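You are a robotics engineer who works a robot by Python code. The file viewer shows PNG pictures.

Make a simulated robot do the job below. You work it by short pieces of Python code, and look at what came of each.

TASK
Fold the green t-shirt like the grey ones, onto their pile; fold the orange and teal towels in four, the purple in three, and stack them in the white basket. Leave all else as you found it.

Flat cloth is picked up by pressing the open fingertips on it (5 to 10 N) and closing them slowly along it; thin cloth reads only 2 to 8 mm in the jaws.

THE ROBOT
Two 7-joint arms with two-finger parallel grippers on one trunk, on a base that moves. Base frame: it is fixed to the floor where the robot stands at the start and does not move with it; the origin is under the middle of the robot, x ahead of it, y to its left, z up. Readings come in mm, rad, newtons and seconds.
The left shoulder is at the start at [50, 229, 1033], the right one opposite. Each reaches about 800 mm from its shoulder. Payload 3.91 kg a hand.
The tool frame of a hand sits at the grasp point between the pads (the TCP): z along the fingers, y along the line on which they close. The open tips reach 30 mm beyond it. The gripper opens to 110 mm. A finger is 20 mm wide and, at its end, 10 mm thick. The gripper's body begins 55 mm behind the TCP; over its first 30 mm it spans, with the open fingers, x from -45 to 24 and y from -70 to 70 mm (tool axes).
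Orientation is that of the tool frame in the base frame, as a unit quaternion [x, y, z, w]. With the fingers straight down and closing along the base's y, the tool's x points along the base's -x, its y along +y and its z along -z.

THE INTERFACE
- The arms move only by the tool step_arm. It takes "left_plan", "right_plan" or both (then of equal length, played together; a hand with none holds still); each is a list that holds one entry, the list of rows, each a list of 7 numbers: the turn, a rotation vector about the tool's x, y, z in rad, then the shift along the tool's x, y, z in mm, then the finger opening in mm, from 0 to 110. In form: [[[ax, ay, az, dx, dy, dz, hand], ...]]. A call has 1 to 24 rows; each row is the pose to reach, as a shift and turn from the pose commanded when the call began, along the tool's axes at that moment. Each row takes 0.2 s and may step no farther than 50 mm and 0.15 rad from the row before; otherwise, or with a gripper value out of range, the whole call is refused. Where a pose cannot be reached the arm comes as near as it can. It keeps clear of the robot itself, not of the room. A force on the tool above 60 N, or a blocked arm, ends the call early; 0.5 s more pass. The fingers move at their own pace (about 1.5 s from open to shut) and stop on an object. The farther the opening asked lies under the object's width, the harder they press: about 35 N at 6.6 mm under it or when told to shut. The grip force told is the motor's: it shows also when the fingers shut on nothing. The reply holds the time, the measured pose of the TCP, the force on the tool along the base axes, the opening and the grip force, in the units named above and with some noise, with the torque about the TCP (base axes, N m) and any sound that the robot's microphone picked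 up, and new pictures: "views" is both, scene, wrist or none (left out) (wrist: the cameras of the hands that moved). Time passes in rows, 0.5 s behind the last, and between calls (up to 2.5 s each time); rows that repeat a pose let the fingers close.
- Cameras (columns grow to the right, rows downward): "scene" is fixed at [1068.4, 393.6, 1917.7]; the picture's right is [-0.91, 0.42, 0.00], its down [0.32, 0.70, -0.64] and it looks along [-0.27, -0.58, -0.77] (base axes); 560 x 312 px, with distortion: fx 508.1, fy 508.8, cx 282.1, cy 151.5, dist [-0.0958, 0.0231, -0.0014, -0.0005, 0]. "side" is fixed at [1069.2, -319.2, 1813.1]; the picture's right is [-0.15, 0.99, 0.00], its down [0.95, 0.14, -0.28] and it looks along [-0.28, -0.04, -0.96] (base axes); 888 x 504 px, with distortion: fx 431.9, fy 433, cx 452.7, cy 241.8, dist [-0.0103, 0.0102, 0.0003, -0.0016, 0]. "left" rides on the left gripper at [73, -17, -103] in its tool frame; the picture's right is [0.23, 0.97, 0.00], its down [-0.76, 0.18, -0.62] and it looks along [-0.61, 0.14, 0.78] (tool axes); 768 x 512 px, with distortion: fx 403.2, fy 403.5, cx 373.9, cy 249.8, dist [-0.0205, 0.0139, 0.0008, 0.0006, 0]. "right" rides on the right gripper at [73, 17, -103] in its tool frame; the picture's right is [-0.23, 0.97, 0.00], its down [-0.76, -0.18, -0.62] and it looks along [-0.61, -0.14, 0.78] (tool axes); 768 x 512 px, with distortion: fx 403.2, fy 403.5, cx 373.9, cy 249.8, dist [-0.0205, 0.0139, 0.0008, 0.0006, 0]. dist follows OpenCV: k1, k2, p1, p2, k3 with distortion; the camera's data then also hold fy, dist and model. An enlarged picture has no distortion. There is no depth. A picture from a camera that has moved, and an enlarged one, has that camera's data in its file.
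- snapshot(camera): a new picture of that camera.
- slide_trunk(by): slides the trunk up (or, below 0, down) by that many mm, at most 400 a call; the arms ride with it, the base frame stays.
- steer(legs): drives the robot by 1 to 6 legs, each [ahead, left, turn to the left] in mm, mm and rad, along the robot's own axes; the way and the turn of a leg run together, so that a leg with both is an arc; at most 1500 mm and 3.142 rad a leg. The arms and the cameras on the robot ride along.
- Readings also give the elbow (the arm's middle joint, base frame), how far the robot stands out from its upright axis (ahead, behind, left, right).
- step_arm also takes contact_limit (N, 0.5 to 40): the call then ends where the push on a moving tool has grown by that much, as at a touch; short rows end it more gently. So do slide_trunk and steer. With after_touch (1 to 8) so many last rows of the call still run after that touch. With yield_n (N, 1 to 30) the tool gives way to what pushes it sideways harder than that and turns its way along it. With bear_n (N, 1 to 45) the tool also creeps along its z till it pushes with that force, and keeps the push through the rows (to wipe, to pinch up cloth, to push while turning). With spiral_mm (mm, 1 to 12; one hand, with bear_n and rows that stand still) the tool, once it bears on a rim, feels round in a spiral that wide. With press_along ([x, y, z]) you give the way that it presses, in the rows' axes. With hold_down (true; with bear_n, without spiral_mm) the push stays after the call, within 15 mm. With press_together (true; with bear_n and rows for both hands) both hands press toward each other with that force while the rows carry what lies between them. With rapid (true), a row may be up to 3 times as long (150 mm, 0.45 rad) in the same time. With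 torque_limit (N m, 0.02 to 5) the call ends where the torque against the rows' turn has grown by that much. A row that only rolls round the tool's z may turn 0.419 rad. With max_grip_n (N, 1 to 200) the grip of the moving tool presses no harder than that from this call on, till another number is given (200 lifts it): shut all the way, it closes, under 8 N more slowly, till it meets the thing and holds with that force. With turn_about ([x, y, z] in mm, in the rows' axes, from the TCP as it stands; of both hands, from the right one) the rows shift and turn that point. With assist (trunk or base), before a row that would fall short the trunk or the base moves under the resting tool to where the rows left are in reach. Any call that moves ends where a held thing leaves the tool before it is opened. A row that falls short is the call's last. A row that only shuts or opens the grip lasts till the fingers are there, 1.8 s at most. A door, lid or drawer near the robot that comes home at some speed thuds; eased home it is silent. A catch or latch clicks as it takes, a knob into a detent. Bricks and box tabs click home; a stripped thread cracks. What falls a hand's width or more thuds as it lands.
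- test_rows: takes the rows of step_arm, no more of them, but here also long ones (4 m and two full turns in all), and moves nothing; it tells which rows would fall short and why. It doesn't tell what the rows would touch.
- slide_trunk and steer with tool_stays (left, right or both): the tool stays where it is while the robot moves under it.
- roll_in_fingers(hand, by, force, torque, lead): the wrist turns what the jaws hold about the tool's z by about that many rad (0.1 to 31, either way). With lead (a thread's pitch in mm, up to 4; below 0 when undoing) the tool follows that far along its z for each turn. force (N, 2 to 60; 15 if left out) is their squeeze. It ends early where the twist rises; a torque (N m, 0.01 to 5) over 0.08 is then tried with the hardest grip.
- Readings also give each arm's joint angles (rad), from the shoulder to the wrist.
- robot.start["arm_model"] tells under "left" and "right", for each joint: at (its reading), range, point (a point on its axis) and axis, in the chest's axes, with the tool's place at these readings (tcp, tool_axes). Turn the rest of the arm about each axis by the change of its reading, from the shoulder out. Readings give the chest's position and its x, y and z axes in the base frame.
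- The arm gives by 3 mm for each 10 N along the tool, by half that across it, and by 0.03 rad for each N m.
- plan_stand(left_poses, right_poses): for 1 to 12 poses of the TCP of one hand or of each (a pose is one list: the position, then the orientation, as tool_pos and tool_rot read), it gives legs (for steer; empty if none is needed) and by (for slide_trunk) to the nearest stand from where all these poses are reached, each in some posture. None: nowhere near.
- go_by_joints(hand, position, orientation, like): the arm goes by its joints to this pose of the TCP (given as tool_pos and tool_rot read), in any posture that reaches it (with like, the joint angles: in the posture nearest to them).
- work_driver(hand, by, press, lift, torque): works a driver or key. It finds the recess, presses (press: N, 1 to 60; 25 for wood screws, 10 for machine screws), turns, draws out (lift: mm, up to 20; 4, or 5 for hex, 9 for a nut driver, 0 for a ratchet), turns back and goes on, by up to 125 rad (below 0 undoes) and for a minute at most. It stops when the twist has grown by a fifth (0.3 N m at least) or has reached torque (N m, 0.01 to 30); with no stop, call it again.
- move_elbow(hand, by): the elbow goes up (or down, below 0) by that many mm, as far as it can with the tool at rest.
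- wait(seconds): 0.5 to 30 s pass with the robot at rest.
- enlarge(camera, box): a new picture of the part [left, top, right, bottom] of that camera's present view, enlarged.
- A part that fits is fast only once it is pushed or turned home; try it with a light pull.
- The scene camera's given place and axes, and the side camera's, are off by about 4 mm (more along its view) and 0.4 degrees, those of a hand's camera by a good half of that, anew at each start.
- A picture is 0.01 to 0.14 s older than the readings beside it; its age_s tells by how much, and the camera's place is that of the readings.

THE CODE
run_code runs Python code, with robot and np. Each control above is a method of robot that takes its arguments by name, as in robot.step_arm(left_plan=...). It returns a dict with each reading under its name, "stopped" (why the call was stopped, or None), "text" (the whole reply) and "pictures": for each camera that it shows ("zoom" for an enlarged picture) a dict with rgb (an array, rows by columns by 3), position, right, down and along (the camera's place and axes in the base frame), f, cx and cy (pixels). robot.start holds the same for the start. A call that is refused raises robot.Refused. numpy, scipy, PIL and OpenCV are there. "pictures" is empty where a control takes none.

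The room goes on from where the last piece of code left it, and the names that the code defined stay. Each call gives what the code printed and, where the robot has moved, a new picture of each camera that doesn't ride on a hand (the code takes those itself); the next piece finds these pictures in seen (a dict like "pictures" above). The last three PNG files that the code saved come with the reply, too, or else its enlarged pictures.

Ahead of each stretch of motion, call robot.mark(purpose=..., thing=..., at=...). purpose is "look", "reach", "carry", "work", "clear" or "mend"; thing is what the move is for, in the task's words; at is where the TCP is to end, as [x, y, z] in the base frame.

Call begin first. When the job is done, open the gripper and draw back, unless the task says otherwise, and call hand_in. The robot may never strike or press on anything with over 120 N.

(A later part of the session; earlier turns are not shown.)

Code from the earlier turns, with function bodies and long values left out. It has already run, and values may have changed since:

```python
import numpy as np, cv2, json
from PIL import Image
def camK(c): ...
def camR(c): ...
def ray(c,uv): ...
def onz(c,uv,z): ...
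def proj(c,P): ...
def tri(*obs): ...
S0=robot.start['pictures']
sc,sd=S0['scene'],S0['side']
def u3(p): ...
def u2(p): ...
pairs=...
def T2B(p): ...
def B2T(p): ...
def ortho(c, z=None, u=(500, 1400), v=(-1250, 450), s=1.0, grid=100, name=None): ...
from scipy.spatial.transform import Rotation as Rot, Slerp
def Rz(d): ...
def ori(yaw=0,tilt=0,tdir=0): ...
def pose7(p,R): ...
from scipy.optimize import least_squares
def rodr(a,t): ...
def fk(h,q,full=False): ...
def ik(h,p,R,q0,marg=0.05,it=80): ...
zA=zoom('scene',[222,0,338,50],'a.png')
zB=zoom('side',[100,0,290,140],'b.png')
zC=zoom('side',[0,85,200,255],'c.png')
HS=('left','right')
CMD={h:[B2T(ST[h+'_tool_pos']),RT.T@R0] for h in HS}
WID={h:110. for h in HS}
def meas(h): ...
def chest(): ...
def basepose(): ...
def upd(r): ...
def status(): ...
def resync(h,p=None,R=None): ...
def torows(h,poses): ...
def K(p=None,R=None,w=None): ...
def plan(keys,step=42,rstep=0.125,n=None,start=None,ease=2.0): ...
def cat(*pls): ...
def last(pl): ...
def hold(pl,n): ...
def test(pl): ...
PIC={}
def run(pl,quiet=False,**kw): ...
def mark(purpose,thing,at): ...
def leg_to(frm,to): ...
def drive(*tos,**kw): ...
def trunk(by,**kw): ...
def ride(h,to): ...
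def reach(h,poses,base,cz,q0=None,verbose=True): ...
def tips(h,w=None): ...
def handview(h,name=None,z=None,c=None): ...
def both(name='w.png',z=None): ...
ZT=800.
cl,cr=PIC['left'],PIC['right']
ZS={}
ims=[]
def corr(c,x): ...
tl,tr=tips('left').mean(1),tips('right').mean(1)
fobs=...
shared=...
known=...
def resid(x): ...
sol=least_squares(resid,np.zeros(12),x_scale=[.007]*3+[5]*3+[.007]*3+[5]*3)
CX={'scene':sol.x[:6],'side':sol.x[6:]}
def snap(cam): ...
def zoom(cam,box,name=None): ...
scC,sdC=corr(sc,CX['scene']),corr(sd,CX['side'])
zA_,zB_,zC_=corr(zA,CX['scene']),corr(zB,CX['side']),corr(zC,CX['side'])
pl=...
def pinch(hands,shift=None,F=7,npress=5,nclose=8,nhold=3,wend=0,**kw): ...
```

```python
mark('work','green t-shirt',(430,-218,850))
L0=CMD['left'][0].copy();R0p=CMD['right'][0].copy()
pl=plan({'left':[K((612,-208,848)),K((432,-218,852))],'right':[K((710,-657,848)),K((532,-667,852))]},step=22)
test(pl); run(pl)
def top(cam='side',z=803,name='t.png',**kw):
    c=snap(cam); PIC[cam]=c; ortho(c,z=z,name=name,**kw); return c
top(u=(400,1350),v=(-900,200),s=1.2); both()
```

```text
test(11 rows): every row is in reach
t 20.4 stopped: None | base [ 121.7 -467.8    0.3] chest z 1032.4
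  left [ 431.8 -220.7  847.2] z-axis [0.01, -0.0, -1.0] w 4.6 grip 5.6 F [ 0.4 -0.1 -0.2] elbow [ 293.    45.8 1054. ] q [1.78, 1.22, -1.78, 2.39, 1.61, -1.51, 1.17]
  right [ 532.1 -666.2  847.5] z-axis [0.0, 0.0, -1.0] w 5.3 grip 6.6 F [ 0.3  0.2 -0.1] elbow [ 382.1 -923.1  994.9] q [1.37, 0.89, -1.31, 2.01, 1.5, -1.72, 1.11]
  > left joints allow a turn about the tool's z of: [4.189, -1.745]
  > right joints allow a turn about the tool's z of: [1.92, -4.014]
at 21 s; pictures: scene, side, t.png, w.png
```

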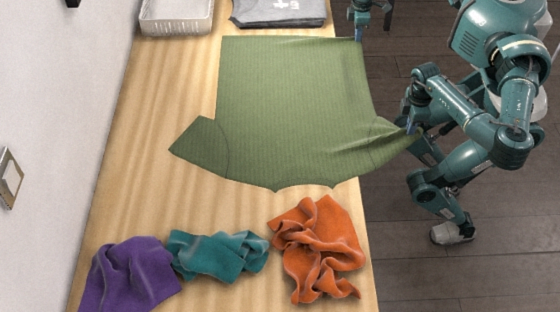

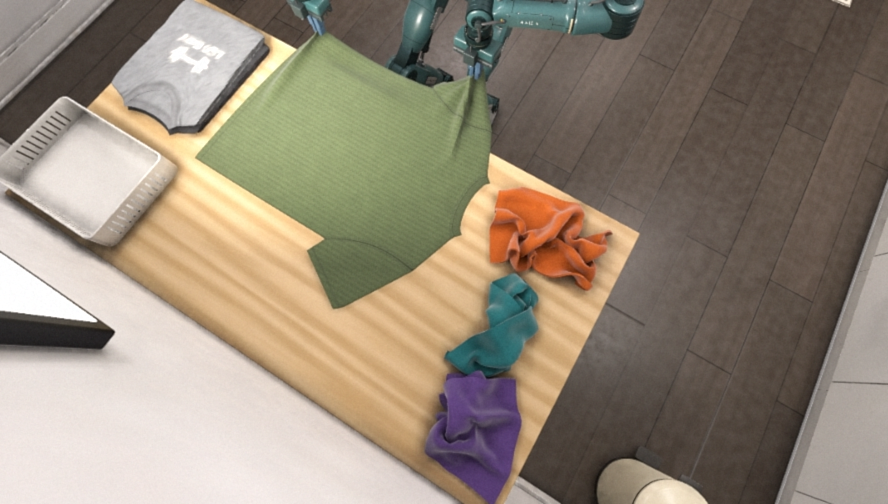

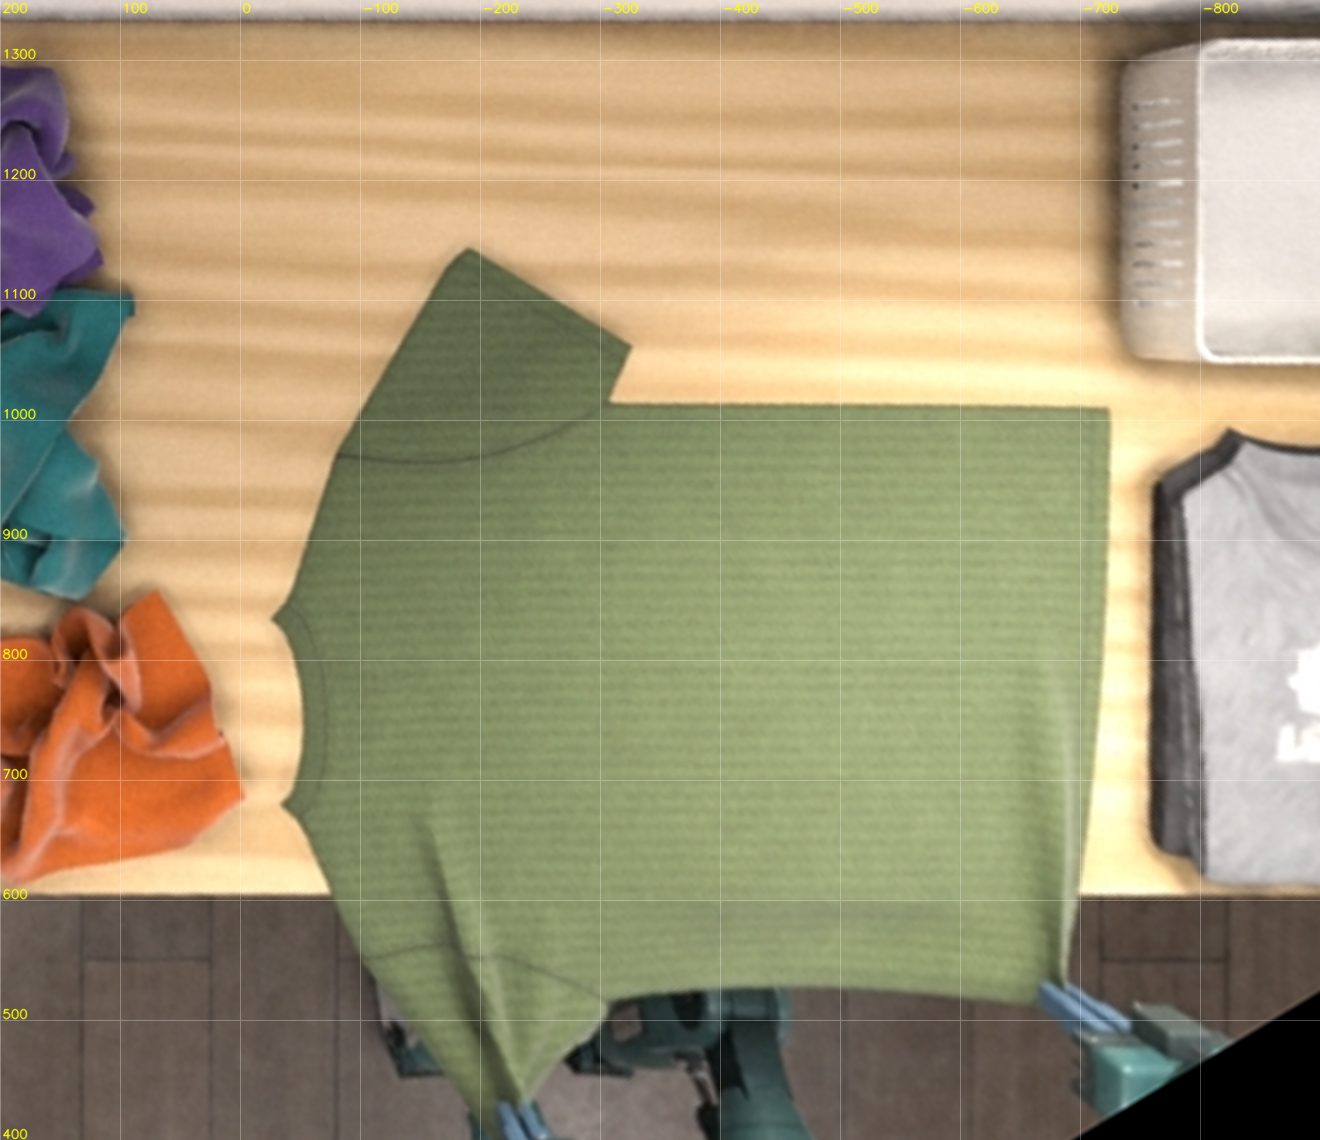

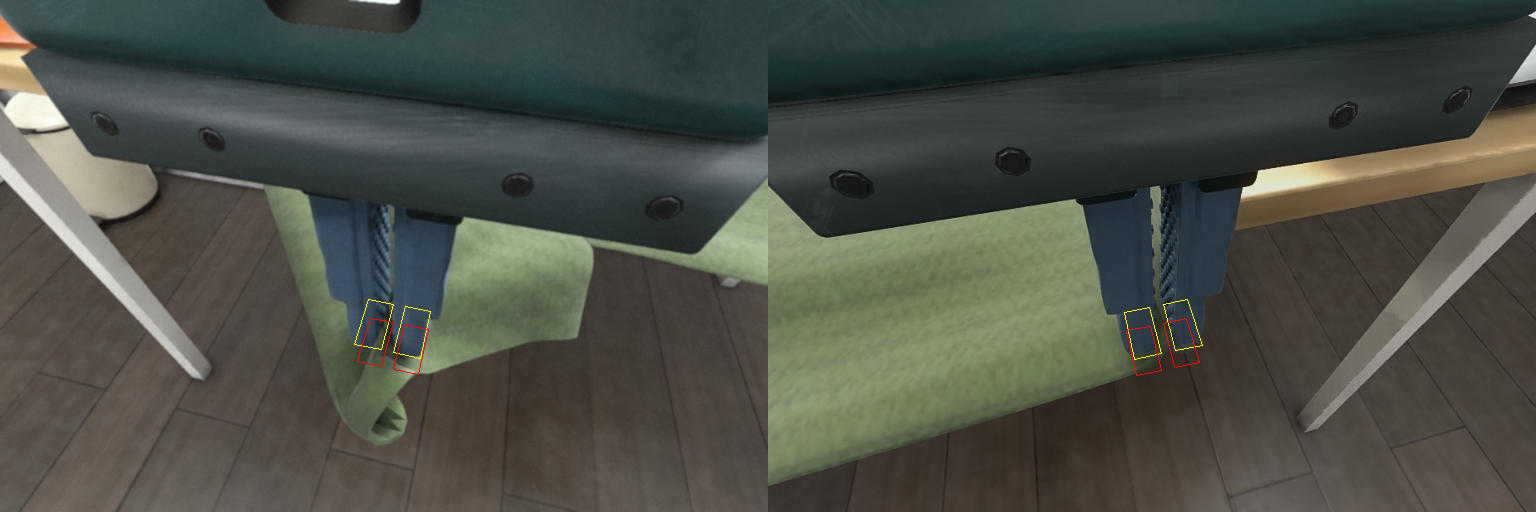

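```python
def KT(tip,R,w=None): return K(np.array(tip,float)-30*R[:,2],R,w)
mark('work','green t-shirt',(838,-215,840))
pl=plan({'left':[KT((500,-218,915),ori(0,-18)),KT((603,-216,980),ori(0,-38))],'right':[KT((565,-668,858),ori(0,-18)),KT((615,-672,892),ori(0,-38))]},step=28)
r=test(pl)
reach('left',[last(pl)['left'][:2]],(445,-450,0),1033);reach('right',[last(pl)['right'][:2]],(445,-450,0),1033)
if 'every row' in r['text']: run(pl)
zoom('scene',[200,10,440,210],'a.png');zoom('side',[240,0,560,220],'b.png');
```

```text
test(11 rows): left hand would fall short: row 10, 11 (row 10: joint 3, 6 at its end (1 is at the shoulder); short by 7.0 mm and 0.017 rad; the last pose is in reach with the trunk moved by 100.0 mm; with assist the robot looks for a place from which the rows are in reach)
left [ 621.5 -216.  1003.6] err 0.0 0.0 q [2.06, 1.16, -1.6, 2.35, 2.66, -1.91, 1.39] elbow [ 620.9   55.3 1098.8] d 272 
right [ 633.5 -672.   915.6] err 0.0 0.0 q [1.37, 1.11, -1.22, 2.4, 2.31, -1.89, 1.45] elbow [ 647.2 -948.8 1009.5] d 258
at 21 s; pictures: scene, side, a.png, b.png
```

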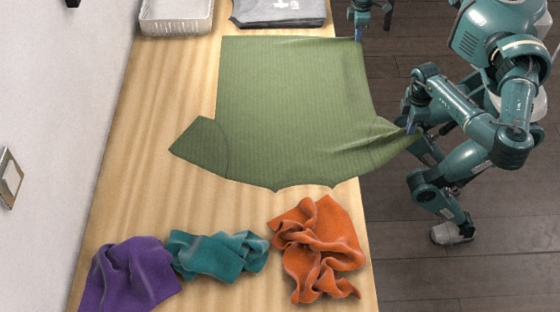

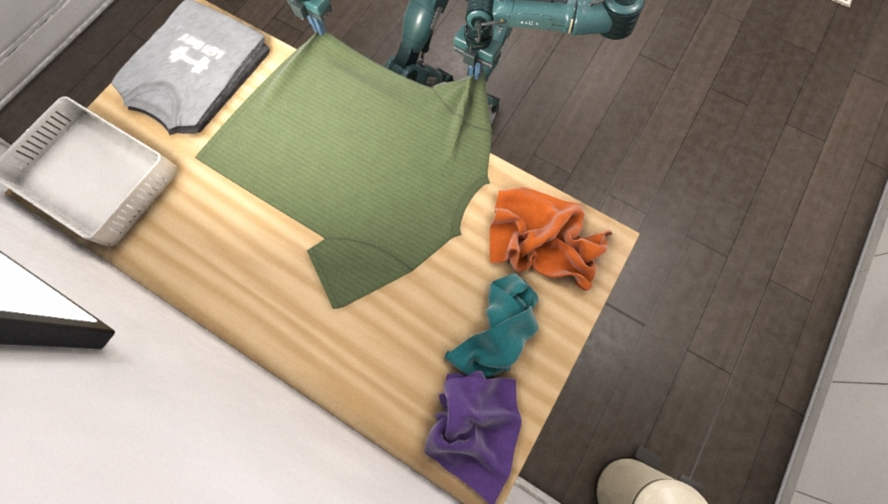

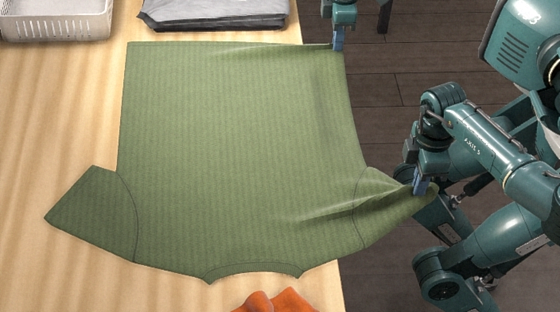

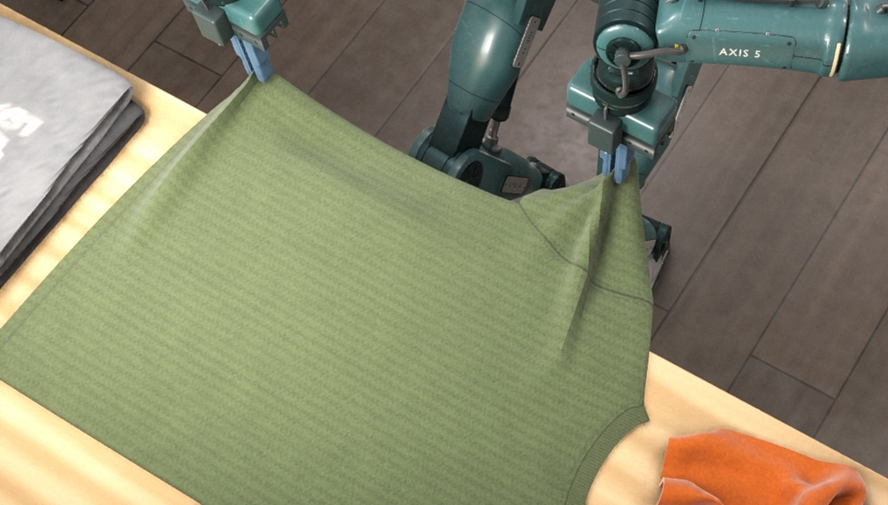

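```python
pl=plan({'left':[KT((500,-218,915),ori(0,-12)),KT((603,-216,980),ori(0,-24))],'right':[KT((565,-668,858),ori(0,-18)),KT((615,-672,892),ori(0,-34))]},step=28)
r=test(pl)
if 'every row' in r['text']:
    run(pl)
    drive((432,-450,0),tool_stays='both')
zoom('scene',[200,10,440,210],'a.png');zoom('side',[200,20,520,260],'b.png');
```

```text
test(11 rows): every row is in reach
t 23.5 stopped: None | base [ 121.6 -467.9    0.3] chest z 1033.4
  left [ 613.6 -215.1 1009. ] z-axis [-0.4, -0.0, -0.92] w 4.4 grip 6.0 F [-0.2 -0.1  0.1] elbow [ 416.5  -93.  1154. ] q [2.05, 0.54, -1.98, 1.1, 2.2, -2.0, 0.54]
  right [ 631.6 -672.5  916.7] z-axis [-0.55, 0.0, -0.83] w 5.3 grip 6.3 F [-0.2  0.6 -0.1] elbow [ 462.5 -793.3 1093. ] q [1.8, 0.38, -1.94, 0.91, 2.2, -2.0, 0.53]
  > left joints allow a turn about the tool's z of: [3.491, -2.618]
  > right joints allow a turn about the tool's z of: [2.618, -3.491]
t 30.6 stopped: None | base [ 434.1 -449.2    0.1] chest z 1032.9
  left [ 615.2 -214.3 1009.1] z-axis [-0.4, 0.0, -0.92] w 4.6 grip 4.8 F [-0.  -0.2  0.1] elbow [ 573.7   57.7 1136.9] q [2.47, 1.17, -1.87, 2.41, 2.59, -1.82, 1.3]
  right [ 633.3 -671.5  916.4] z-axis [-0.56, 0.0, -0.83] w 5.3 grip 6.2 F [-0.2  0.4  0.2] elbow [ 623.5 -948.2 1097.1] q [2.05, 1.12, -1.92, 2.4, 2.33, -1.68, 1.24]
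at 31 s; pictures: scene, side, a.png, b.png
```

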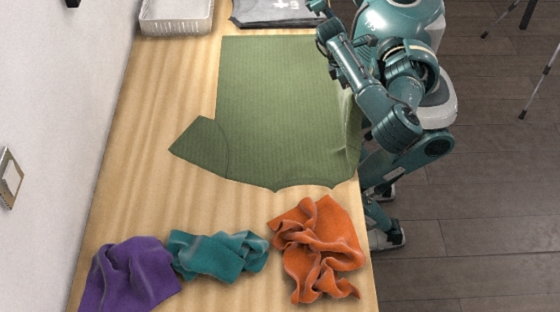

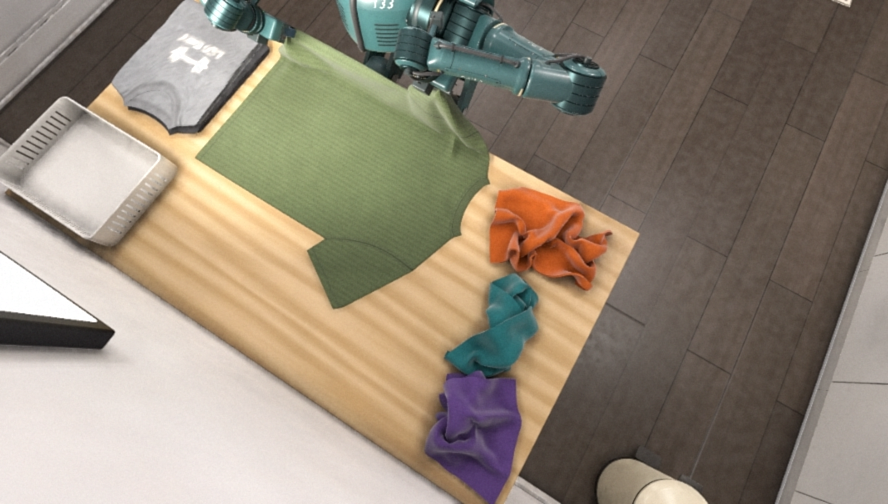

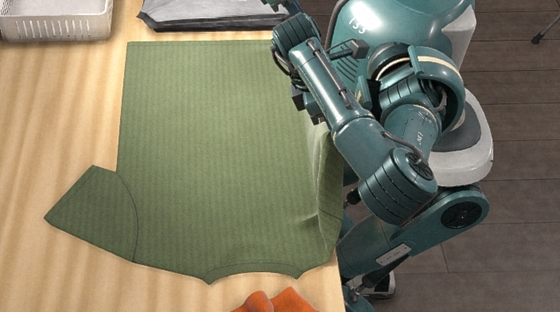

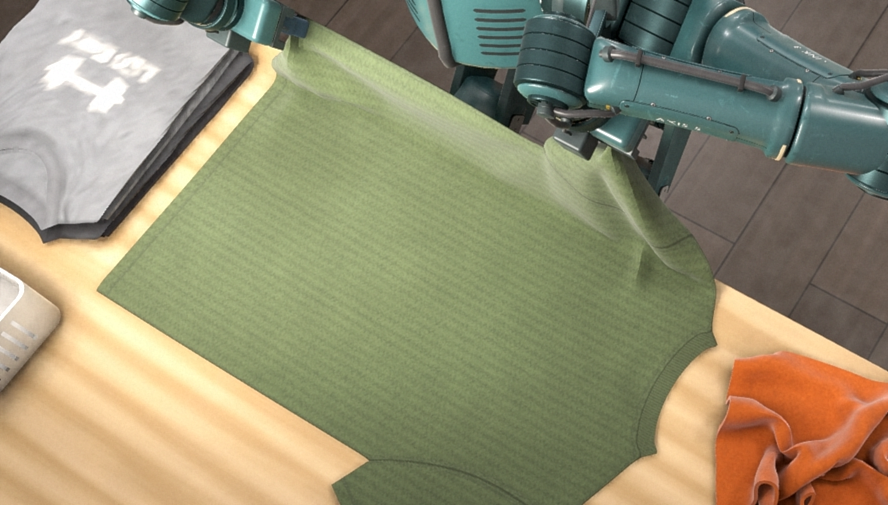

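```python
pl=plan({'left':[KT((720,-213,948),ori(0,-36)),KT((816,-210,822),ori(0,-45))],'right':[KT((672,-674,876),ori(0,-42)),KT((718,-676,820),ori(0,-46))]},step=26)
r=test(pl)
if 'every row' in r['text']: run(pl)
zoom('scene',[200,10,440,210],'a.png');zoom('side',[200,20,520,260],'b.png');both(z=812)
```

```text
test(14 rows): every row is in reach
t 34.3 stopped: None | base [ 434.1 -449.2    0.1] chest z 1032.4
  left [ 838.  -208.4  844. ] z-axis [-0.7, -0.0, -0.71] w 4.6 grip 5.8 F [-0.2 -0.2  1.2] elbow [ 737.6  -47.2 1078.2] q [1.79, 0.65, -2.1, 1.41, 2.29, -1.84, 0.66]
  right [ 740.  -675.4  840.6] z-axis [-0.72, 0.01, -0.69] w 5.3 grip 7.0 F [-0.1  1.2  1.3] elbow [ 699.  -900.6 1063.9] q [1.76, 0.86, -2.0, 1.86, 2.26, -1.74, 0.92]
  > left joints allow a turn about the tool's z of: [3.665, -2.443]
  > right joints allow a turn about the tool's z of: [2.269, -4.014]
at 34 s; pictures: scene, side, a.png, b.png, w.png
```

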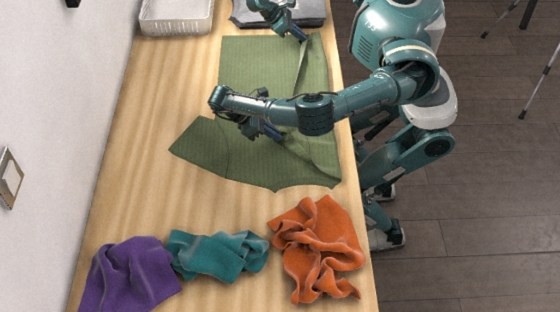

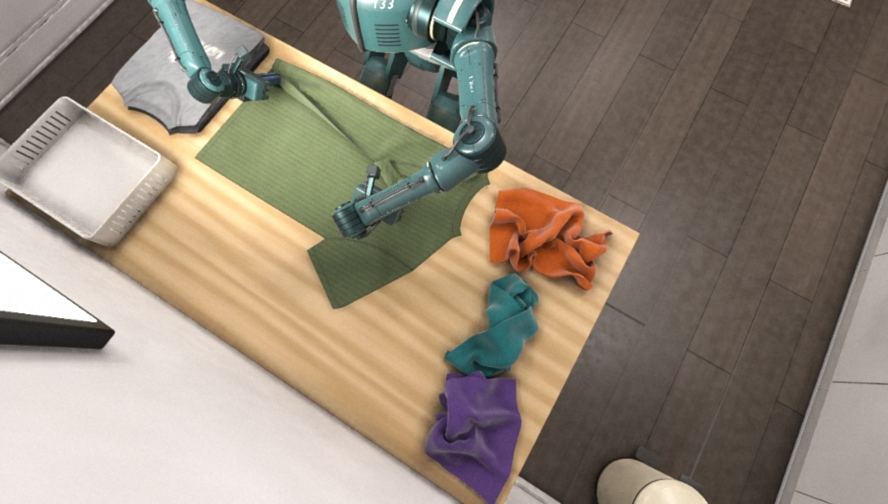

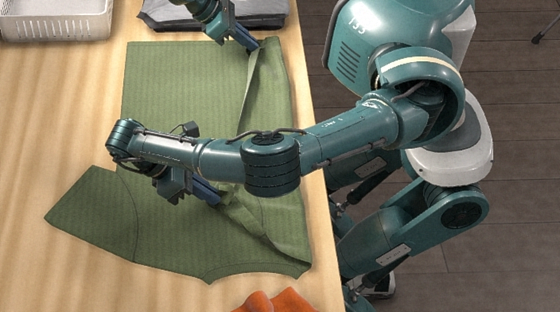

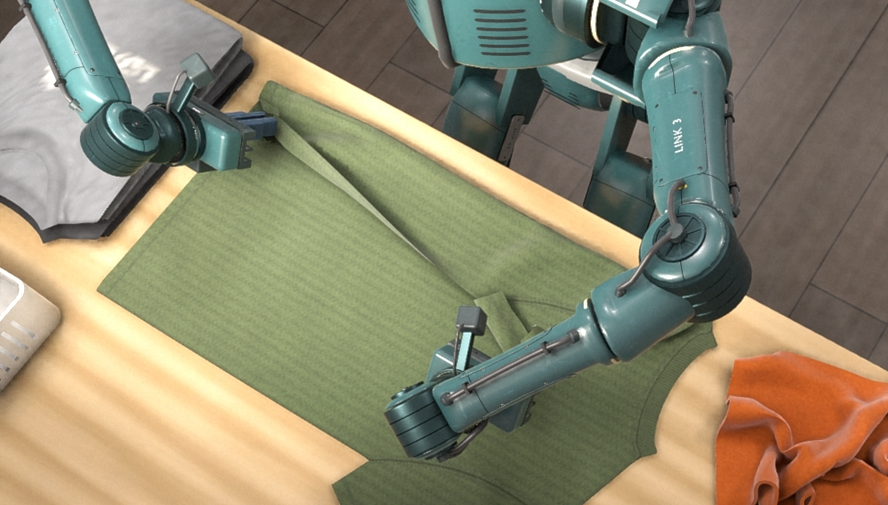

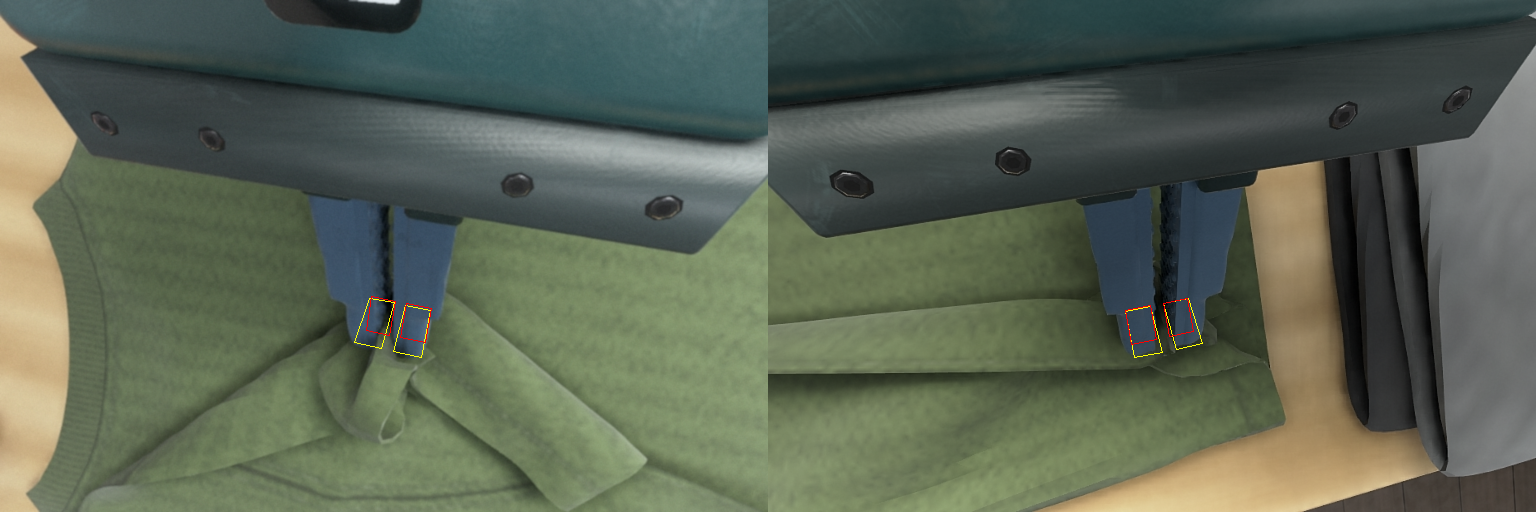

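```python
top(u=(560,1200),v=(-800,50),s=1.4,z=808,name='t0.png')
mark('clear','green t-shirt',(930,-210,930))
pl=plan({'left':[KT((816,-210,826),ori(0,-45),20),KT((822,-210,832),ori(0,-45),44),KT((870,-210,865),ori(0,-35),44),KT((950,-205,900),ori(0,-10),44)],
         'right':[KT((716,-676,824),ori(0,-46),20),KT((722,-676,830),ori(0,-46),44),KT((770,-676,862),ori(0,-35),44),KT((860,-680,900),ori(0,-10),44)]},step=30)
r=test(pl)
if 'every row' in r['text']: run(pl)
top(u=(560,1200),v=(-800,50),s=1.4,z=808);zoom('scene',[150,10,390,210],'a.png');
```

```text
test(11 rows): every row is in reach
t 37.0 stopped: None | base [ 434.2 -449.     0.1] chest z 1033.1
  left [ 955.6 -202.6  931.9] z-axis [-0.16, -0.0, -0.99] w 43.5 grip 0.1 F [-0.   0.3  0. ] elbow [ 726.3  -53.2 1130.8] q [1.99, 0.63, -1.99, 1.29, 2.03, -1.64, 0.59]
  right [ 865.6 -680.1  929.5] z-axis [-0.18, 0.0, -0.98] w 44.0 grip 0.2 F [-0.4 -0.1  0. ] elbow [ 688.8 -895.  1120.9] q [2.0, 0.84, -1.88, 1.74, 1.99, -1.65, 0.86]
  > left joints allow a turn about the tool's z of: [3.665, -2.618]
  > right joints allow a turn about the tool's z of: [2.269, -3.84]
at 37 s; pictures: scene, side, t0.png, t.png, a.png
```

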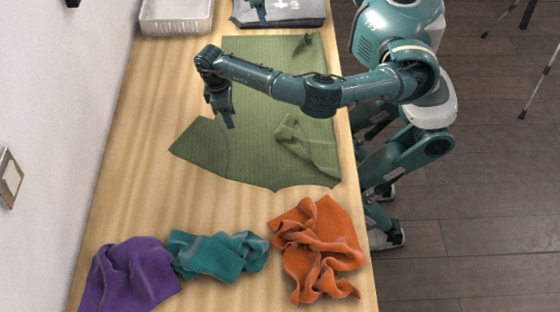

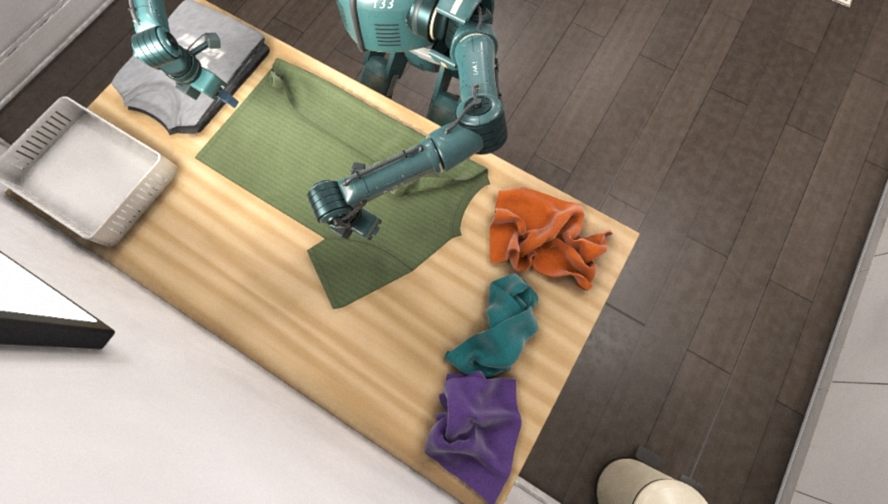

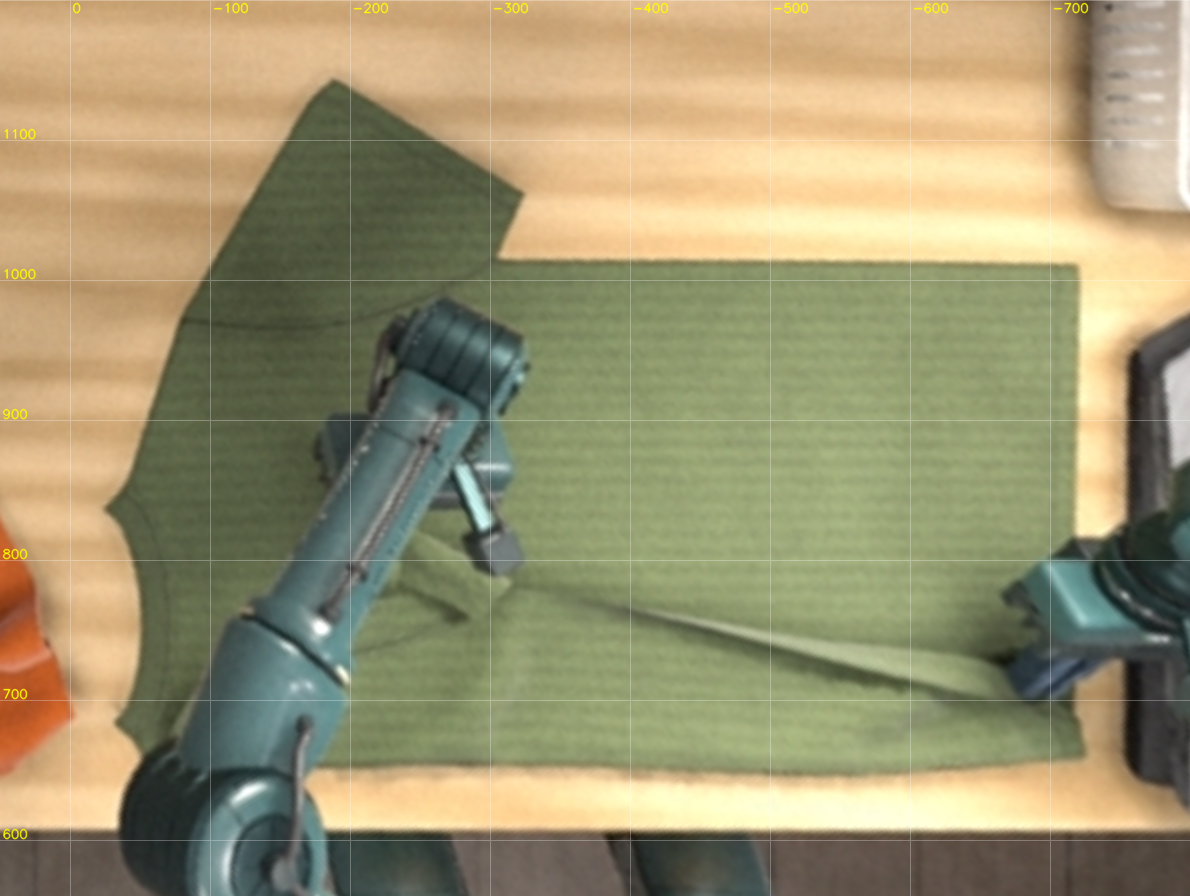

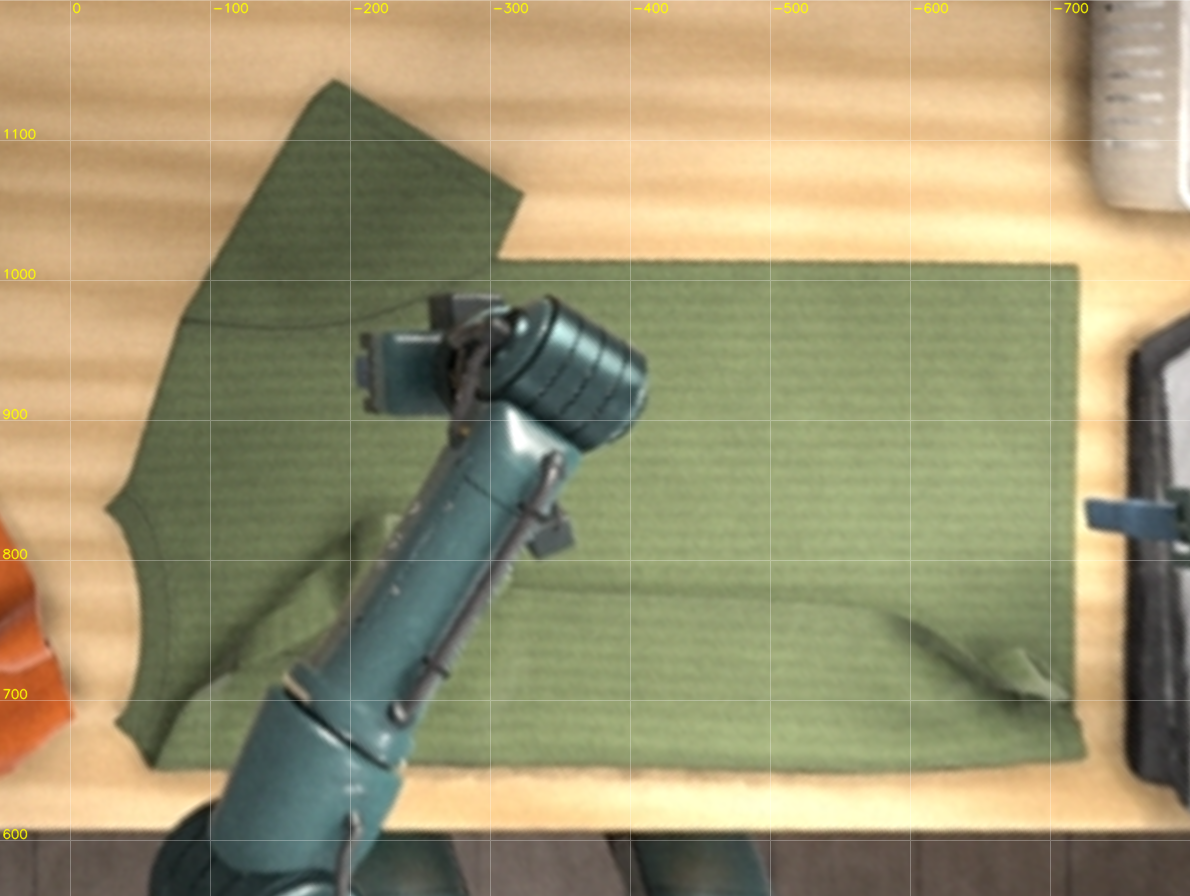

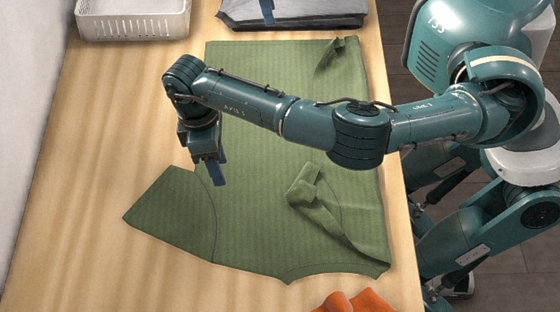

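```python
def zat(cam,p,half=150,name=None):
    c=corr(S0[cam],CX[cam]); P=T2B(p); uv=proj(c,P); d=np.linalg.norm(P-c['position']); hw=half*c['f']/d; H,W=c['rgb'].shape[:2]; hh=hw*H/W
    x0=np.clip(uv[0]-hw,0,W-2*hw); y0=np.clip(uv[1]-hh,0,H-2*hh)
    return zoom(cam,[x0,y0,x0+2*hw,y0+2*hh],name)
z1=zat('side',(720,-640,810),170,'a.png');z2=zat('scene',(720,-660,810),120);z3=zat('scene',(750,-190,810),190)
Image.fromarray(np.vstack([z2['rgb'],z3['rgb']])).resize((1120,1248),Image.LANCZOS).save('b.png')
```

```text
at 37 s; pictures: a.png, b.png
```

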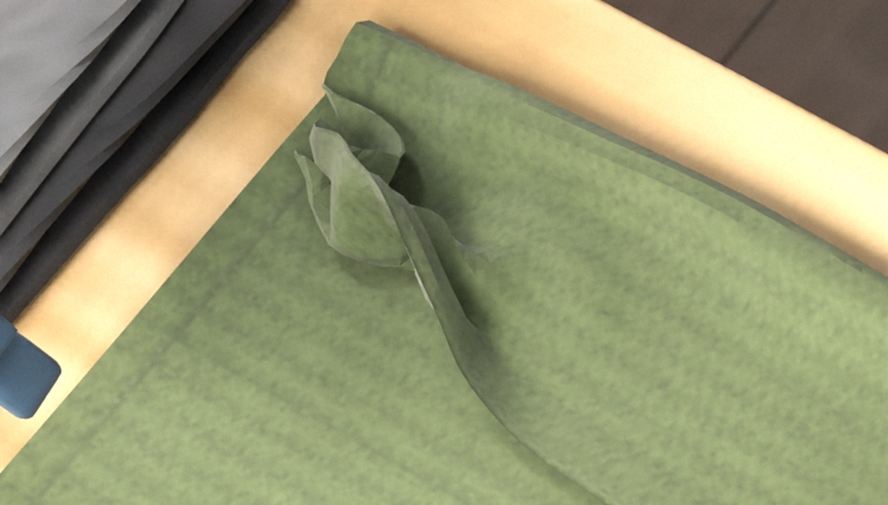

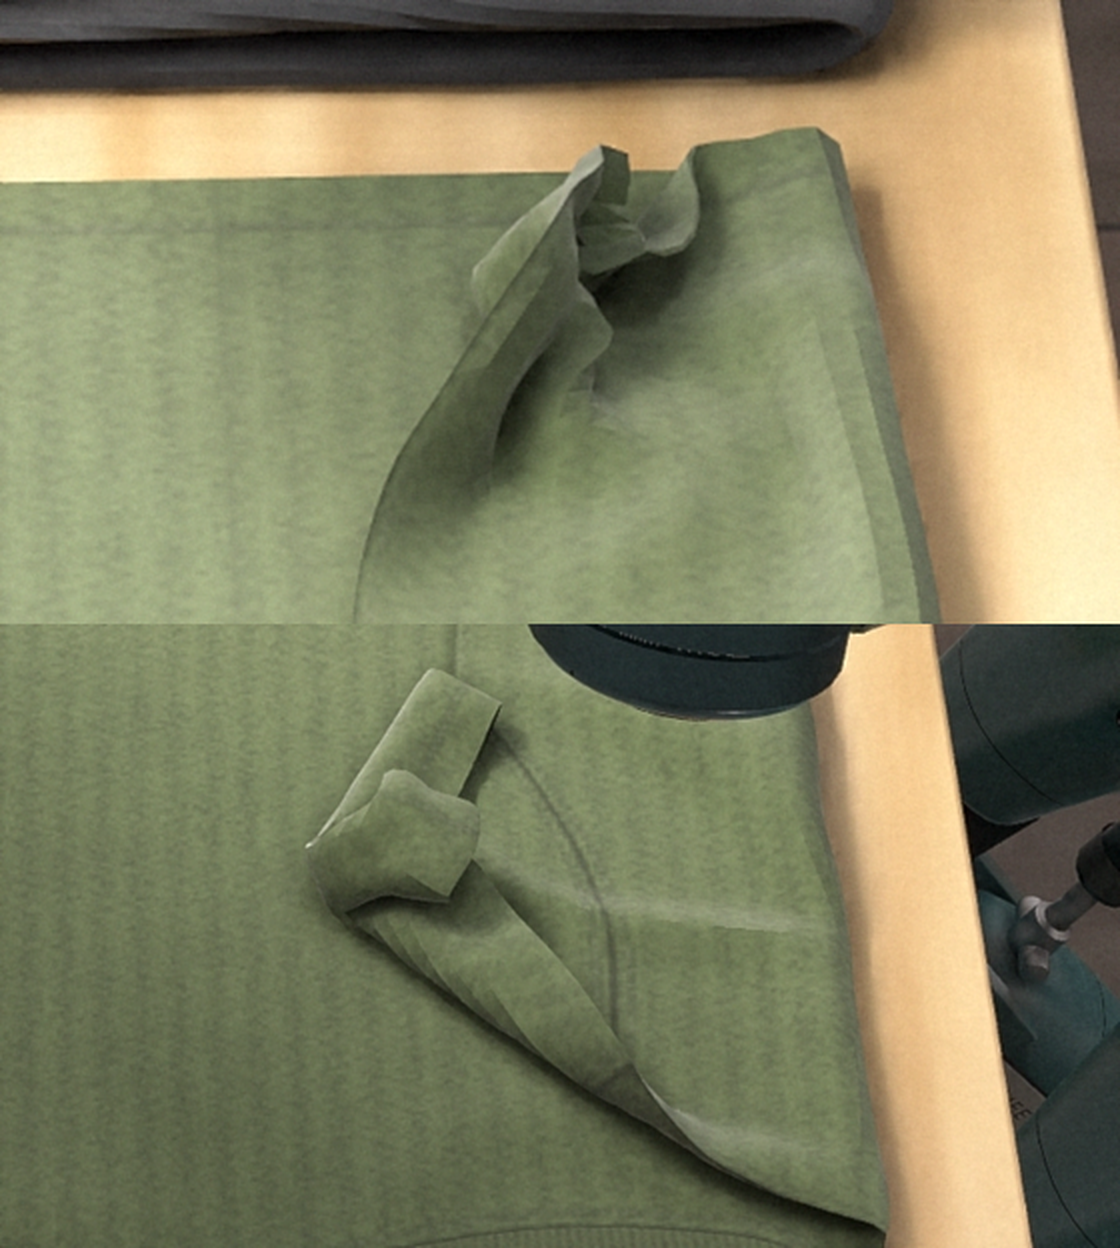

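```python
for a,b in [((301,73),(317,123)),((347,73),(325,85)),((237,135),(328,243)),((407,64),(362,21)),((304,165),(440,215)),((190,245),(480,395))]:
    P,e=tri((z2,a),(z1,b));print(B2T(P),e)
for nm,p in dict(tip=(223,137),capR=(239,103),capT=(197,74),apex=(154,111),capB=(177,143),low=(250,40),lowfold=(216,22)).items():
    print(nm,B2T(onz(z3,p,812)),B2T(onz(z3,p,825)))
```

```text
[ 709.6 -692.2  830. ] [0.8, 0.8]
[ 688.2 -714.1  812.8] [0.3, 0.3]
[ 737.6 -675.9  810.4] [0.0, 0.0]
[ 662.1 -716.7  815.2] [0.8, 0.8]
[ 711.7 -643.6  818.6] [0.3, 0.3]
[ 762.5 -586.2  823.7] [1.0, 1.0]
tip [ 788.  -205.2  812. ] [ 788.5 -193.7  825. ]
capR [ 775.5 -236.4  812. ] [ 776.2 -224.6  825. ]
capT [ 803.8 -265.1  812. ] [ 804.2 -253.   825. ]
apex [ 834.9 -231.   812. ] [ 834.9 -219.2  825. ]
capB [ 819.7 -200.8  812. ] [ 819.9 -189.4  825. ]
low [ 764.8 -297.1  812. ] [ 765.7 -284.5  825. ]
lowfold [ 788.4 -316.   812. ] [ 789.  -303.2  825. ]
at 37 s; pictures: none, as the robot has not moved
```

```python
mark('mend','green t-shirt',(792,-208,843))
pl=plan({'left':[K((850,-205,915),ori(-55),44),K((792,-208,872),ori(-80),44)],'right':[K((770,-685,915),ori(45),44),K((712,-688,878),ori(66),44)]})
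r=test(pl)
if 'every row' in r['text']: run(pl)
both(z=812); z4=zat('side',(760,-200,810),200,'a.png')
```

```text
test(14 rows): every row is in reach
t 40.2 stopped: None | base [ 434.4 -449.2    0.1] chest z 1033.4
  left [ 792.4 -208.5  870.2] z-axis [0.01, 0.0, -1.0] w 43.5 grip 0.1 F [0.1 0.1 0. ] elbow [ 634.4   45.3 1093.1] q [2.0, 1.08, -1.96, 2.22, 1.72, -1.45, -0.3]
  right [ 712.5 -688.   878.2] z-axis [0.0, 0.0, -1.0] w 44.0 grip 0.0 F [-0.2 -0.1  0.2] elbow [ 595.6 -965.3 1073.1] q [1.96, 1.25, -1.82, 2.5, 1.74, -1.54, 0.09]
  > left joints allow a turn about the tool's z of: [2.618, -3.316]
  > right joints allow a turn about the tool's z of: [2.793, -2.967]
at 40 s; pictures: scene, side, w.png, a.png
```

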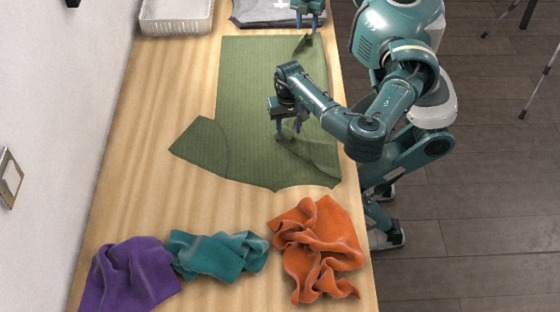

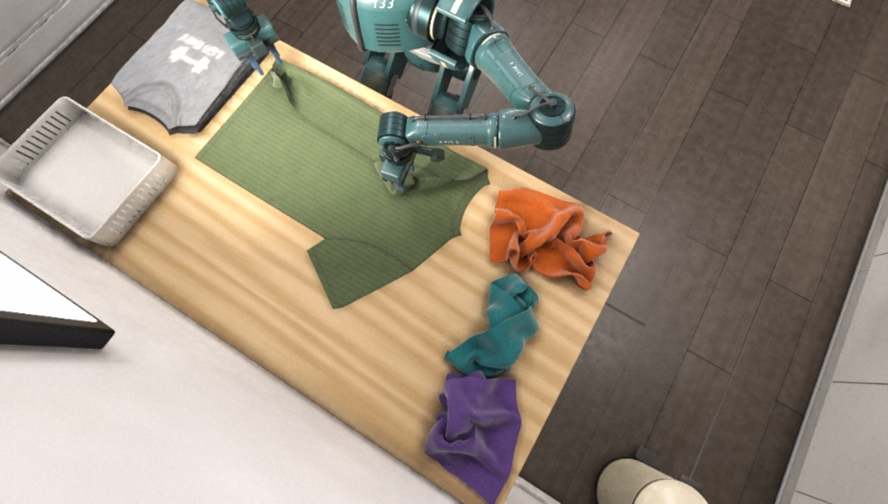

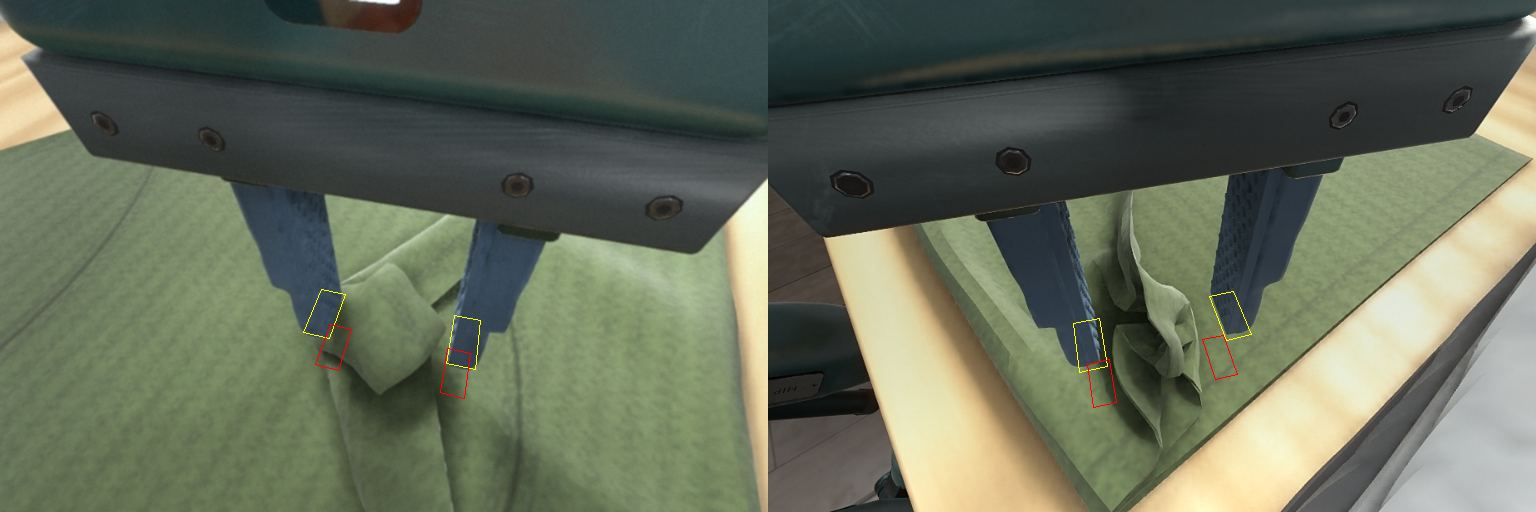

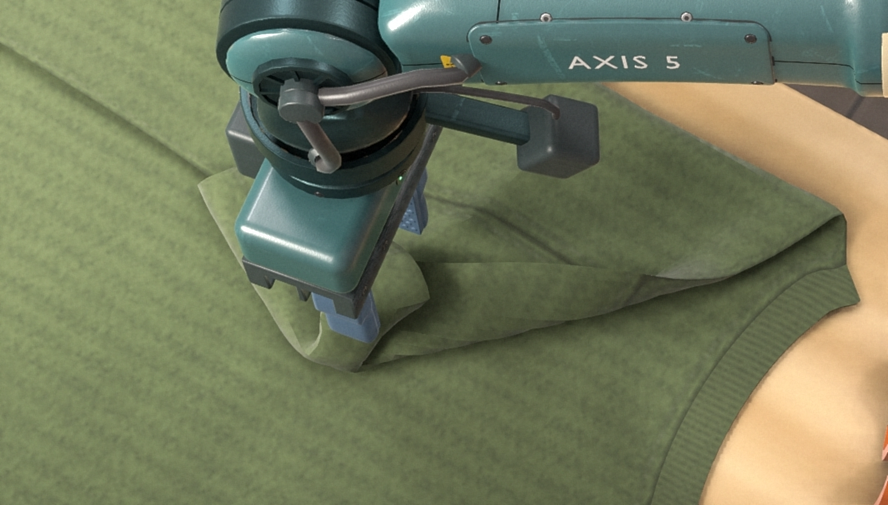

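```python
def hp(p,right=False): return (767-(p[0]-(768 if right else 0)),511-p[1])
for obs in [((z3,(223,137)),(z4,(428,297)),(PIC['left'],hp((380,393)))),((z3,(239,103)),(PIC['left'],hp((445,328)))),((z3,(197,74)),(PIC['left'],hp((392,264)))),
   ((z2,(301,73)),(z1,(317,123)),(PIC['right'],hp((1176,375),1))),((z2,(347,73)),(z1,(325,85)),(PIC['right'],hp((1161,445),1))),((z1,(296,152)),(PIC['right'],hp((1201,403),1)))]:
    P,e=tri(*obs);print(B2T(P),e)
zoom('right',[280,40,500,330],'a.png');zoom('left',[280,60,520,310],'b.png');
```

```text
[ 788.5 -186.8  832. ] [0.7, 0.4, 1.0]
[ 776.  -224.   825.4] [0.3, 0.3]
[ 804.4 -234.2  843.6] [1.1, 1.1]
[ 709.6 -697.3  826. ] [0.4, 2.6, 2.7]
[ 690.  -713.   814.3] [1.7, 1.4, 2.9]
[ 715.5 -709.   810.7] [1.8, 1.8]
at 40 s; pictures: a.png, b.png
```

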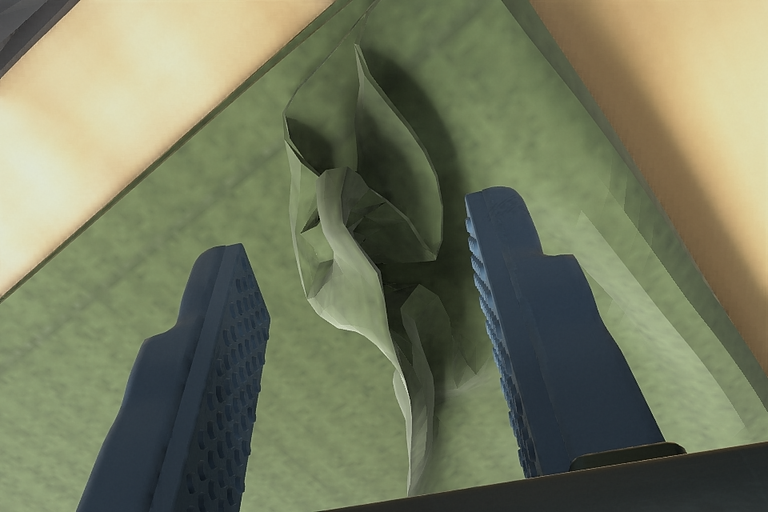

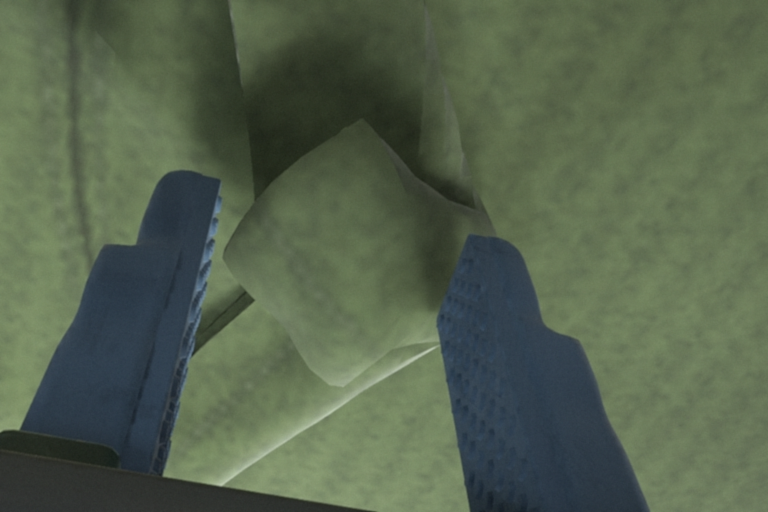

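```python
pl=plan({'left':[K((789,-196,862)),K((789,-195,850))],'right':[K((711,-695,862)),K((710,-696,849))]},step=12,ease=1)
pl=hold(cat(pl,plan({'left':[K(w=0)],'right':[K(w=0)]},start=last(pl),n=5,ease=.01)),3)
run(pl)
both(z=812)
```

```text
t 44.5 stopped: None | base [ 434.2 -449.1    0.1] chest z 1032.8
  left [ 788.9 -195.5  849. ] z-axis [0.01, 0.0, -1.0] w 2.6 grip 27.9 F [0.1 0.2 0.2] elbow [ 623.9   51.8 1085.9] q [1.99, 1.13, -2.02, 2.23, 1.66, -1.41, -0.33]
  right [ 711.  -695.7  848.5] z-axis [-0.0, 0.0, -1.0] w 2.9 grip 34.8 F [-0.   0.1  0.3] elbow [ 588.5 -969.3 1062.1] q [1.91, 1.28, -1.9, 2.51, 1.62, -1.49, 0.06]
  > left joints allow a turn about the tool's z of: [2.618, -3.316]
  > right joints allow a turn about the tool's z of: [2.793, -2.967]
at 45 s; pictures: scene, side, w.png
```

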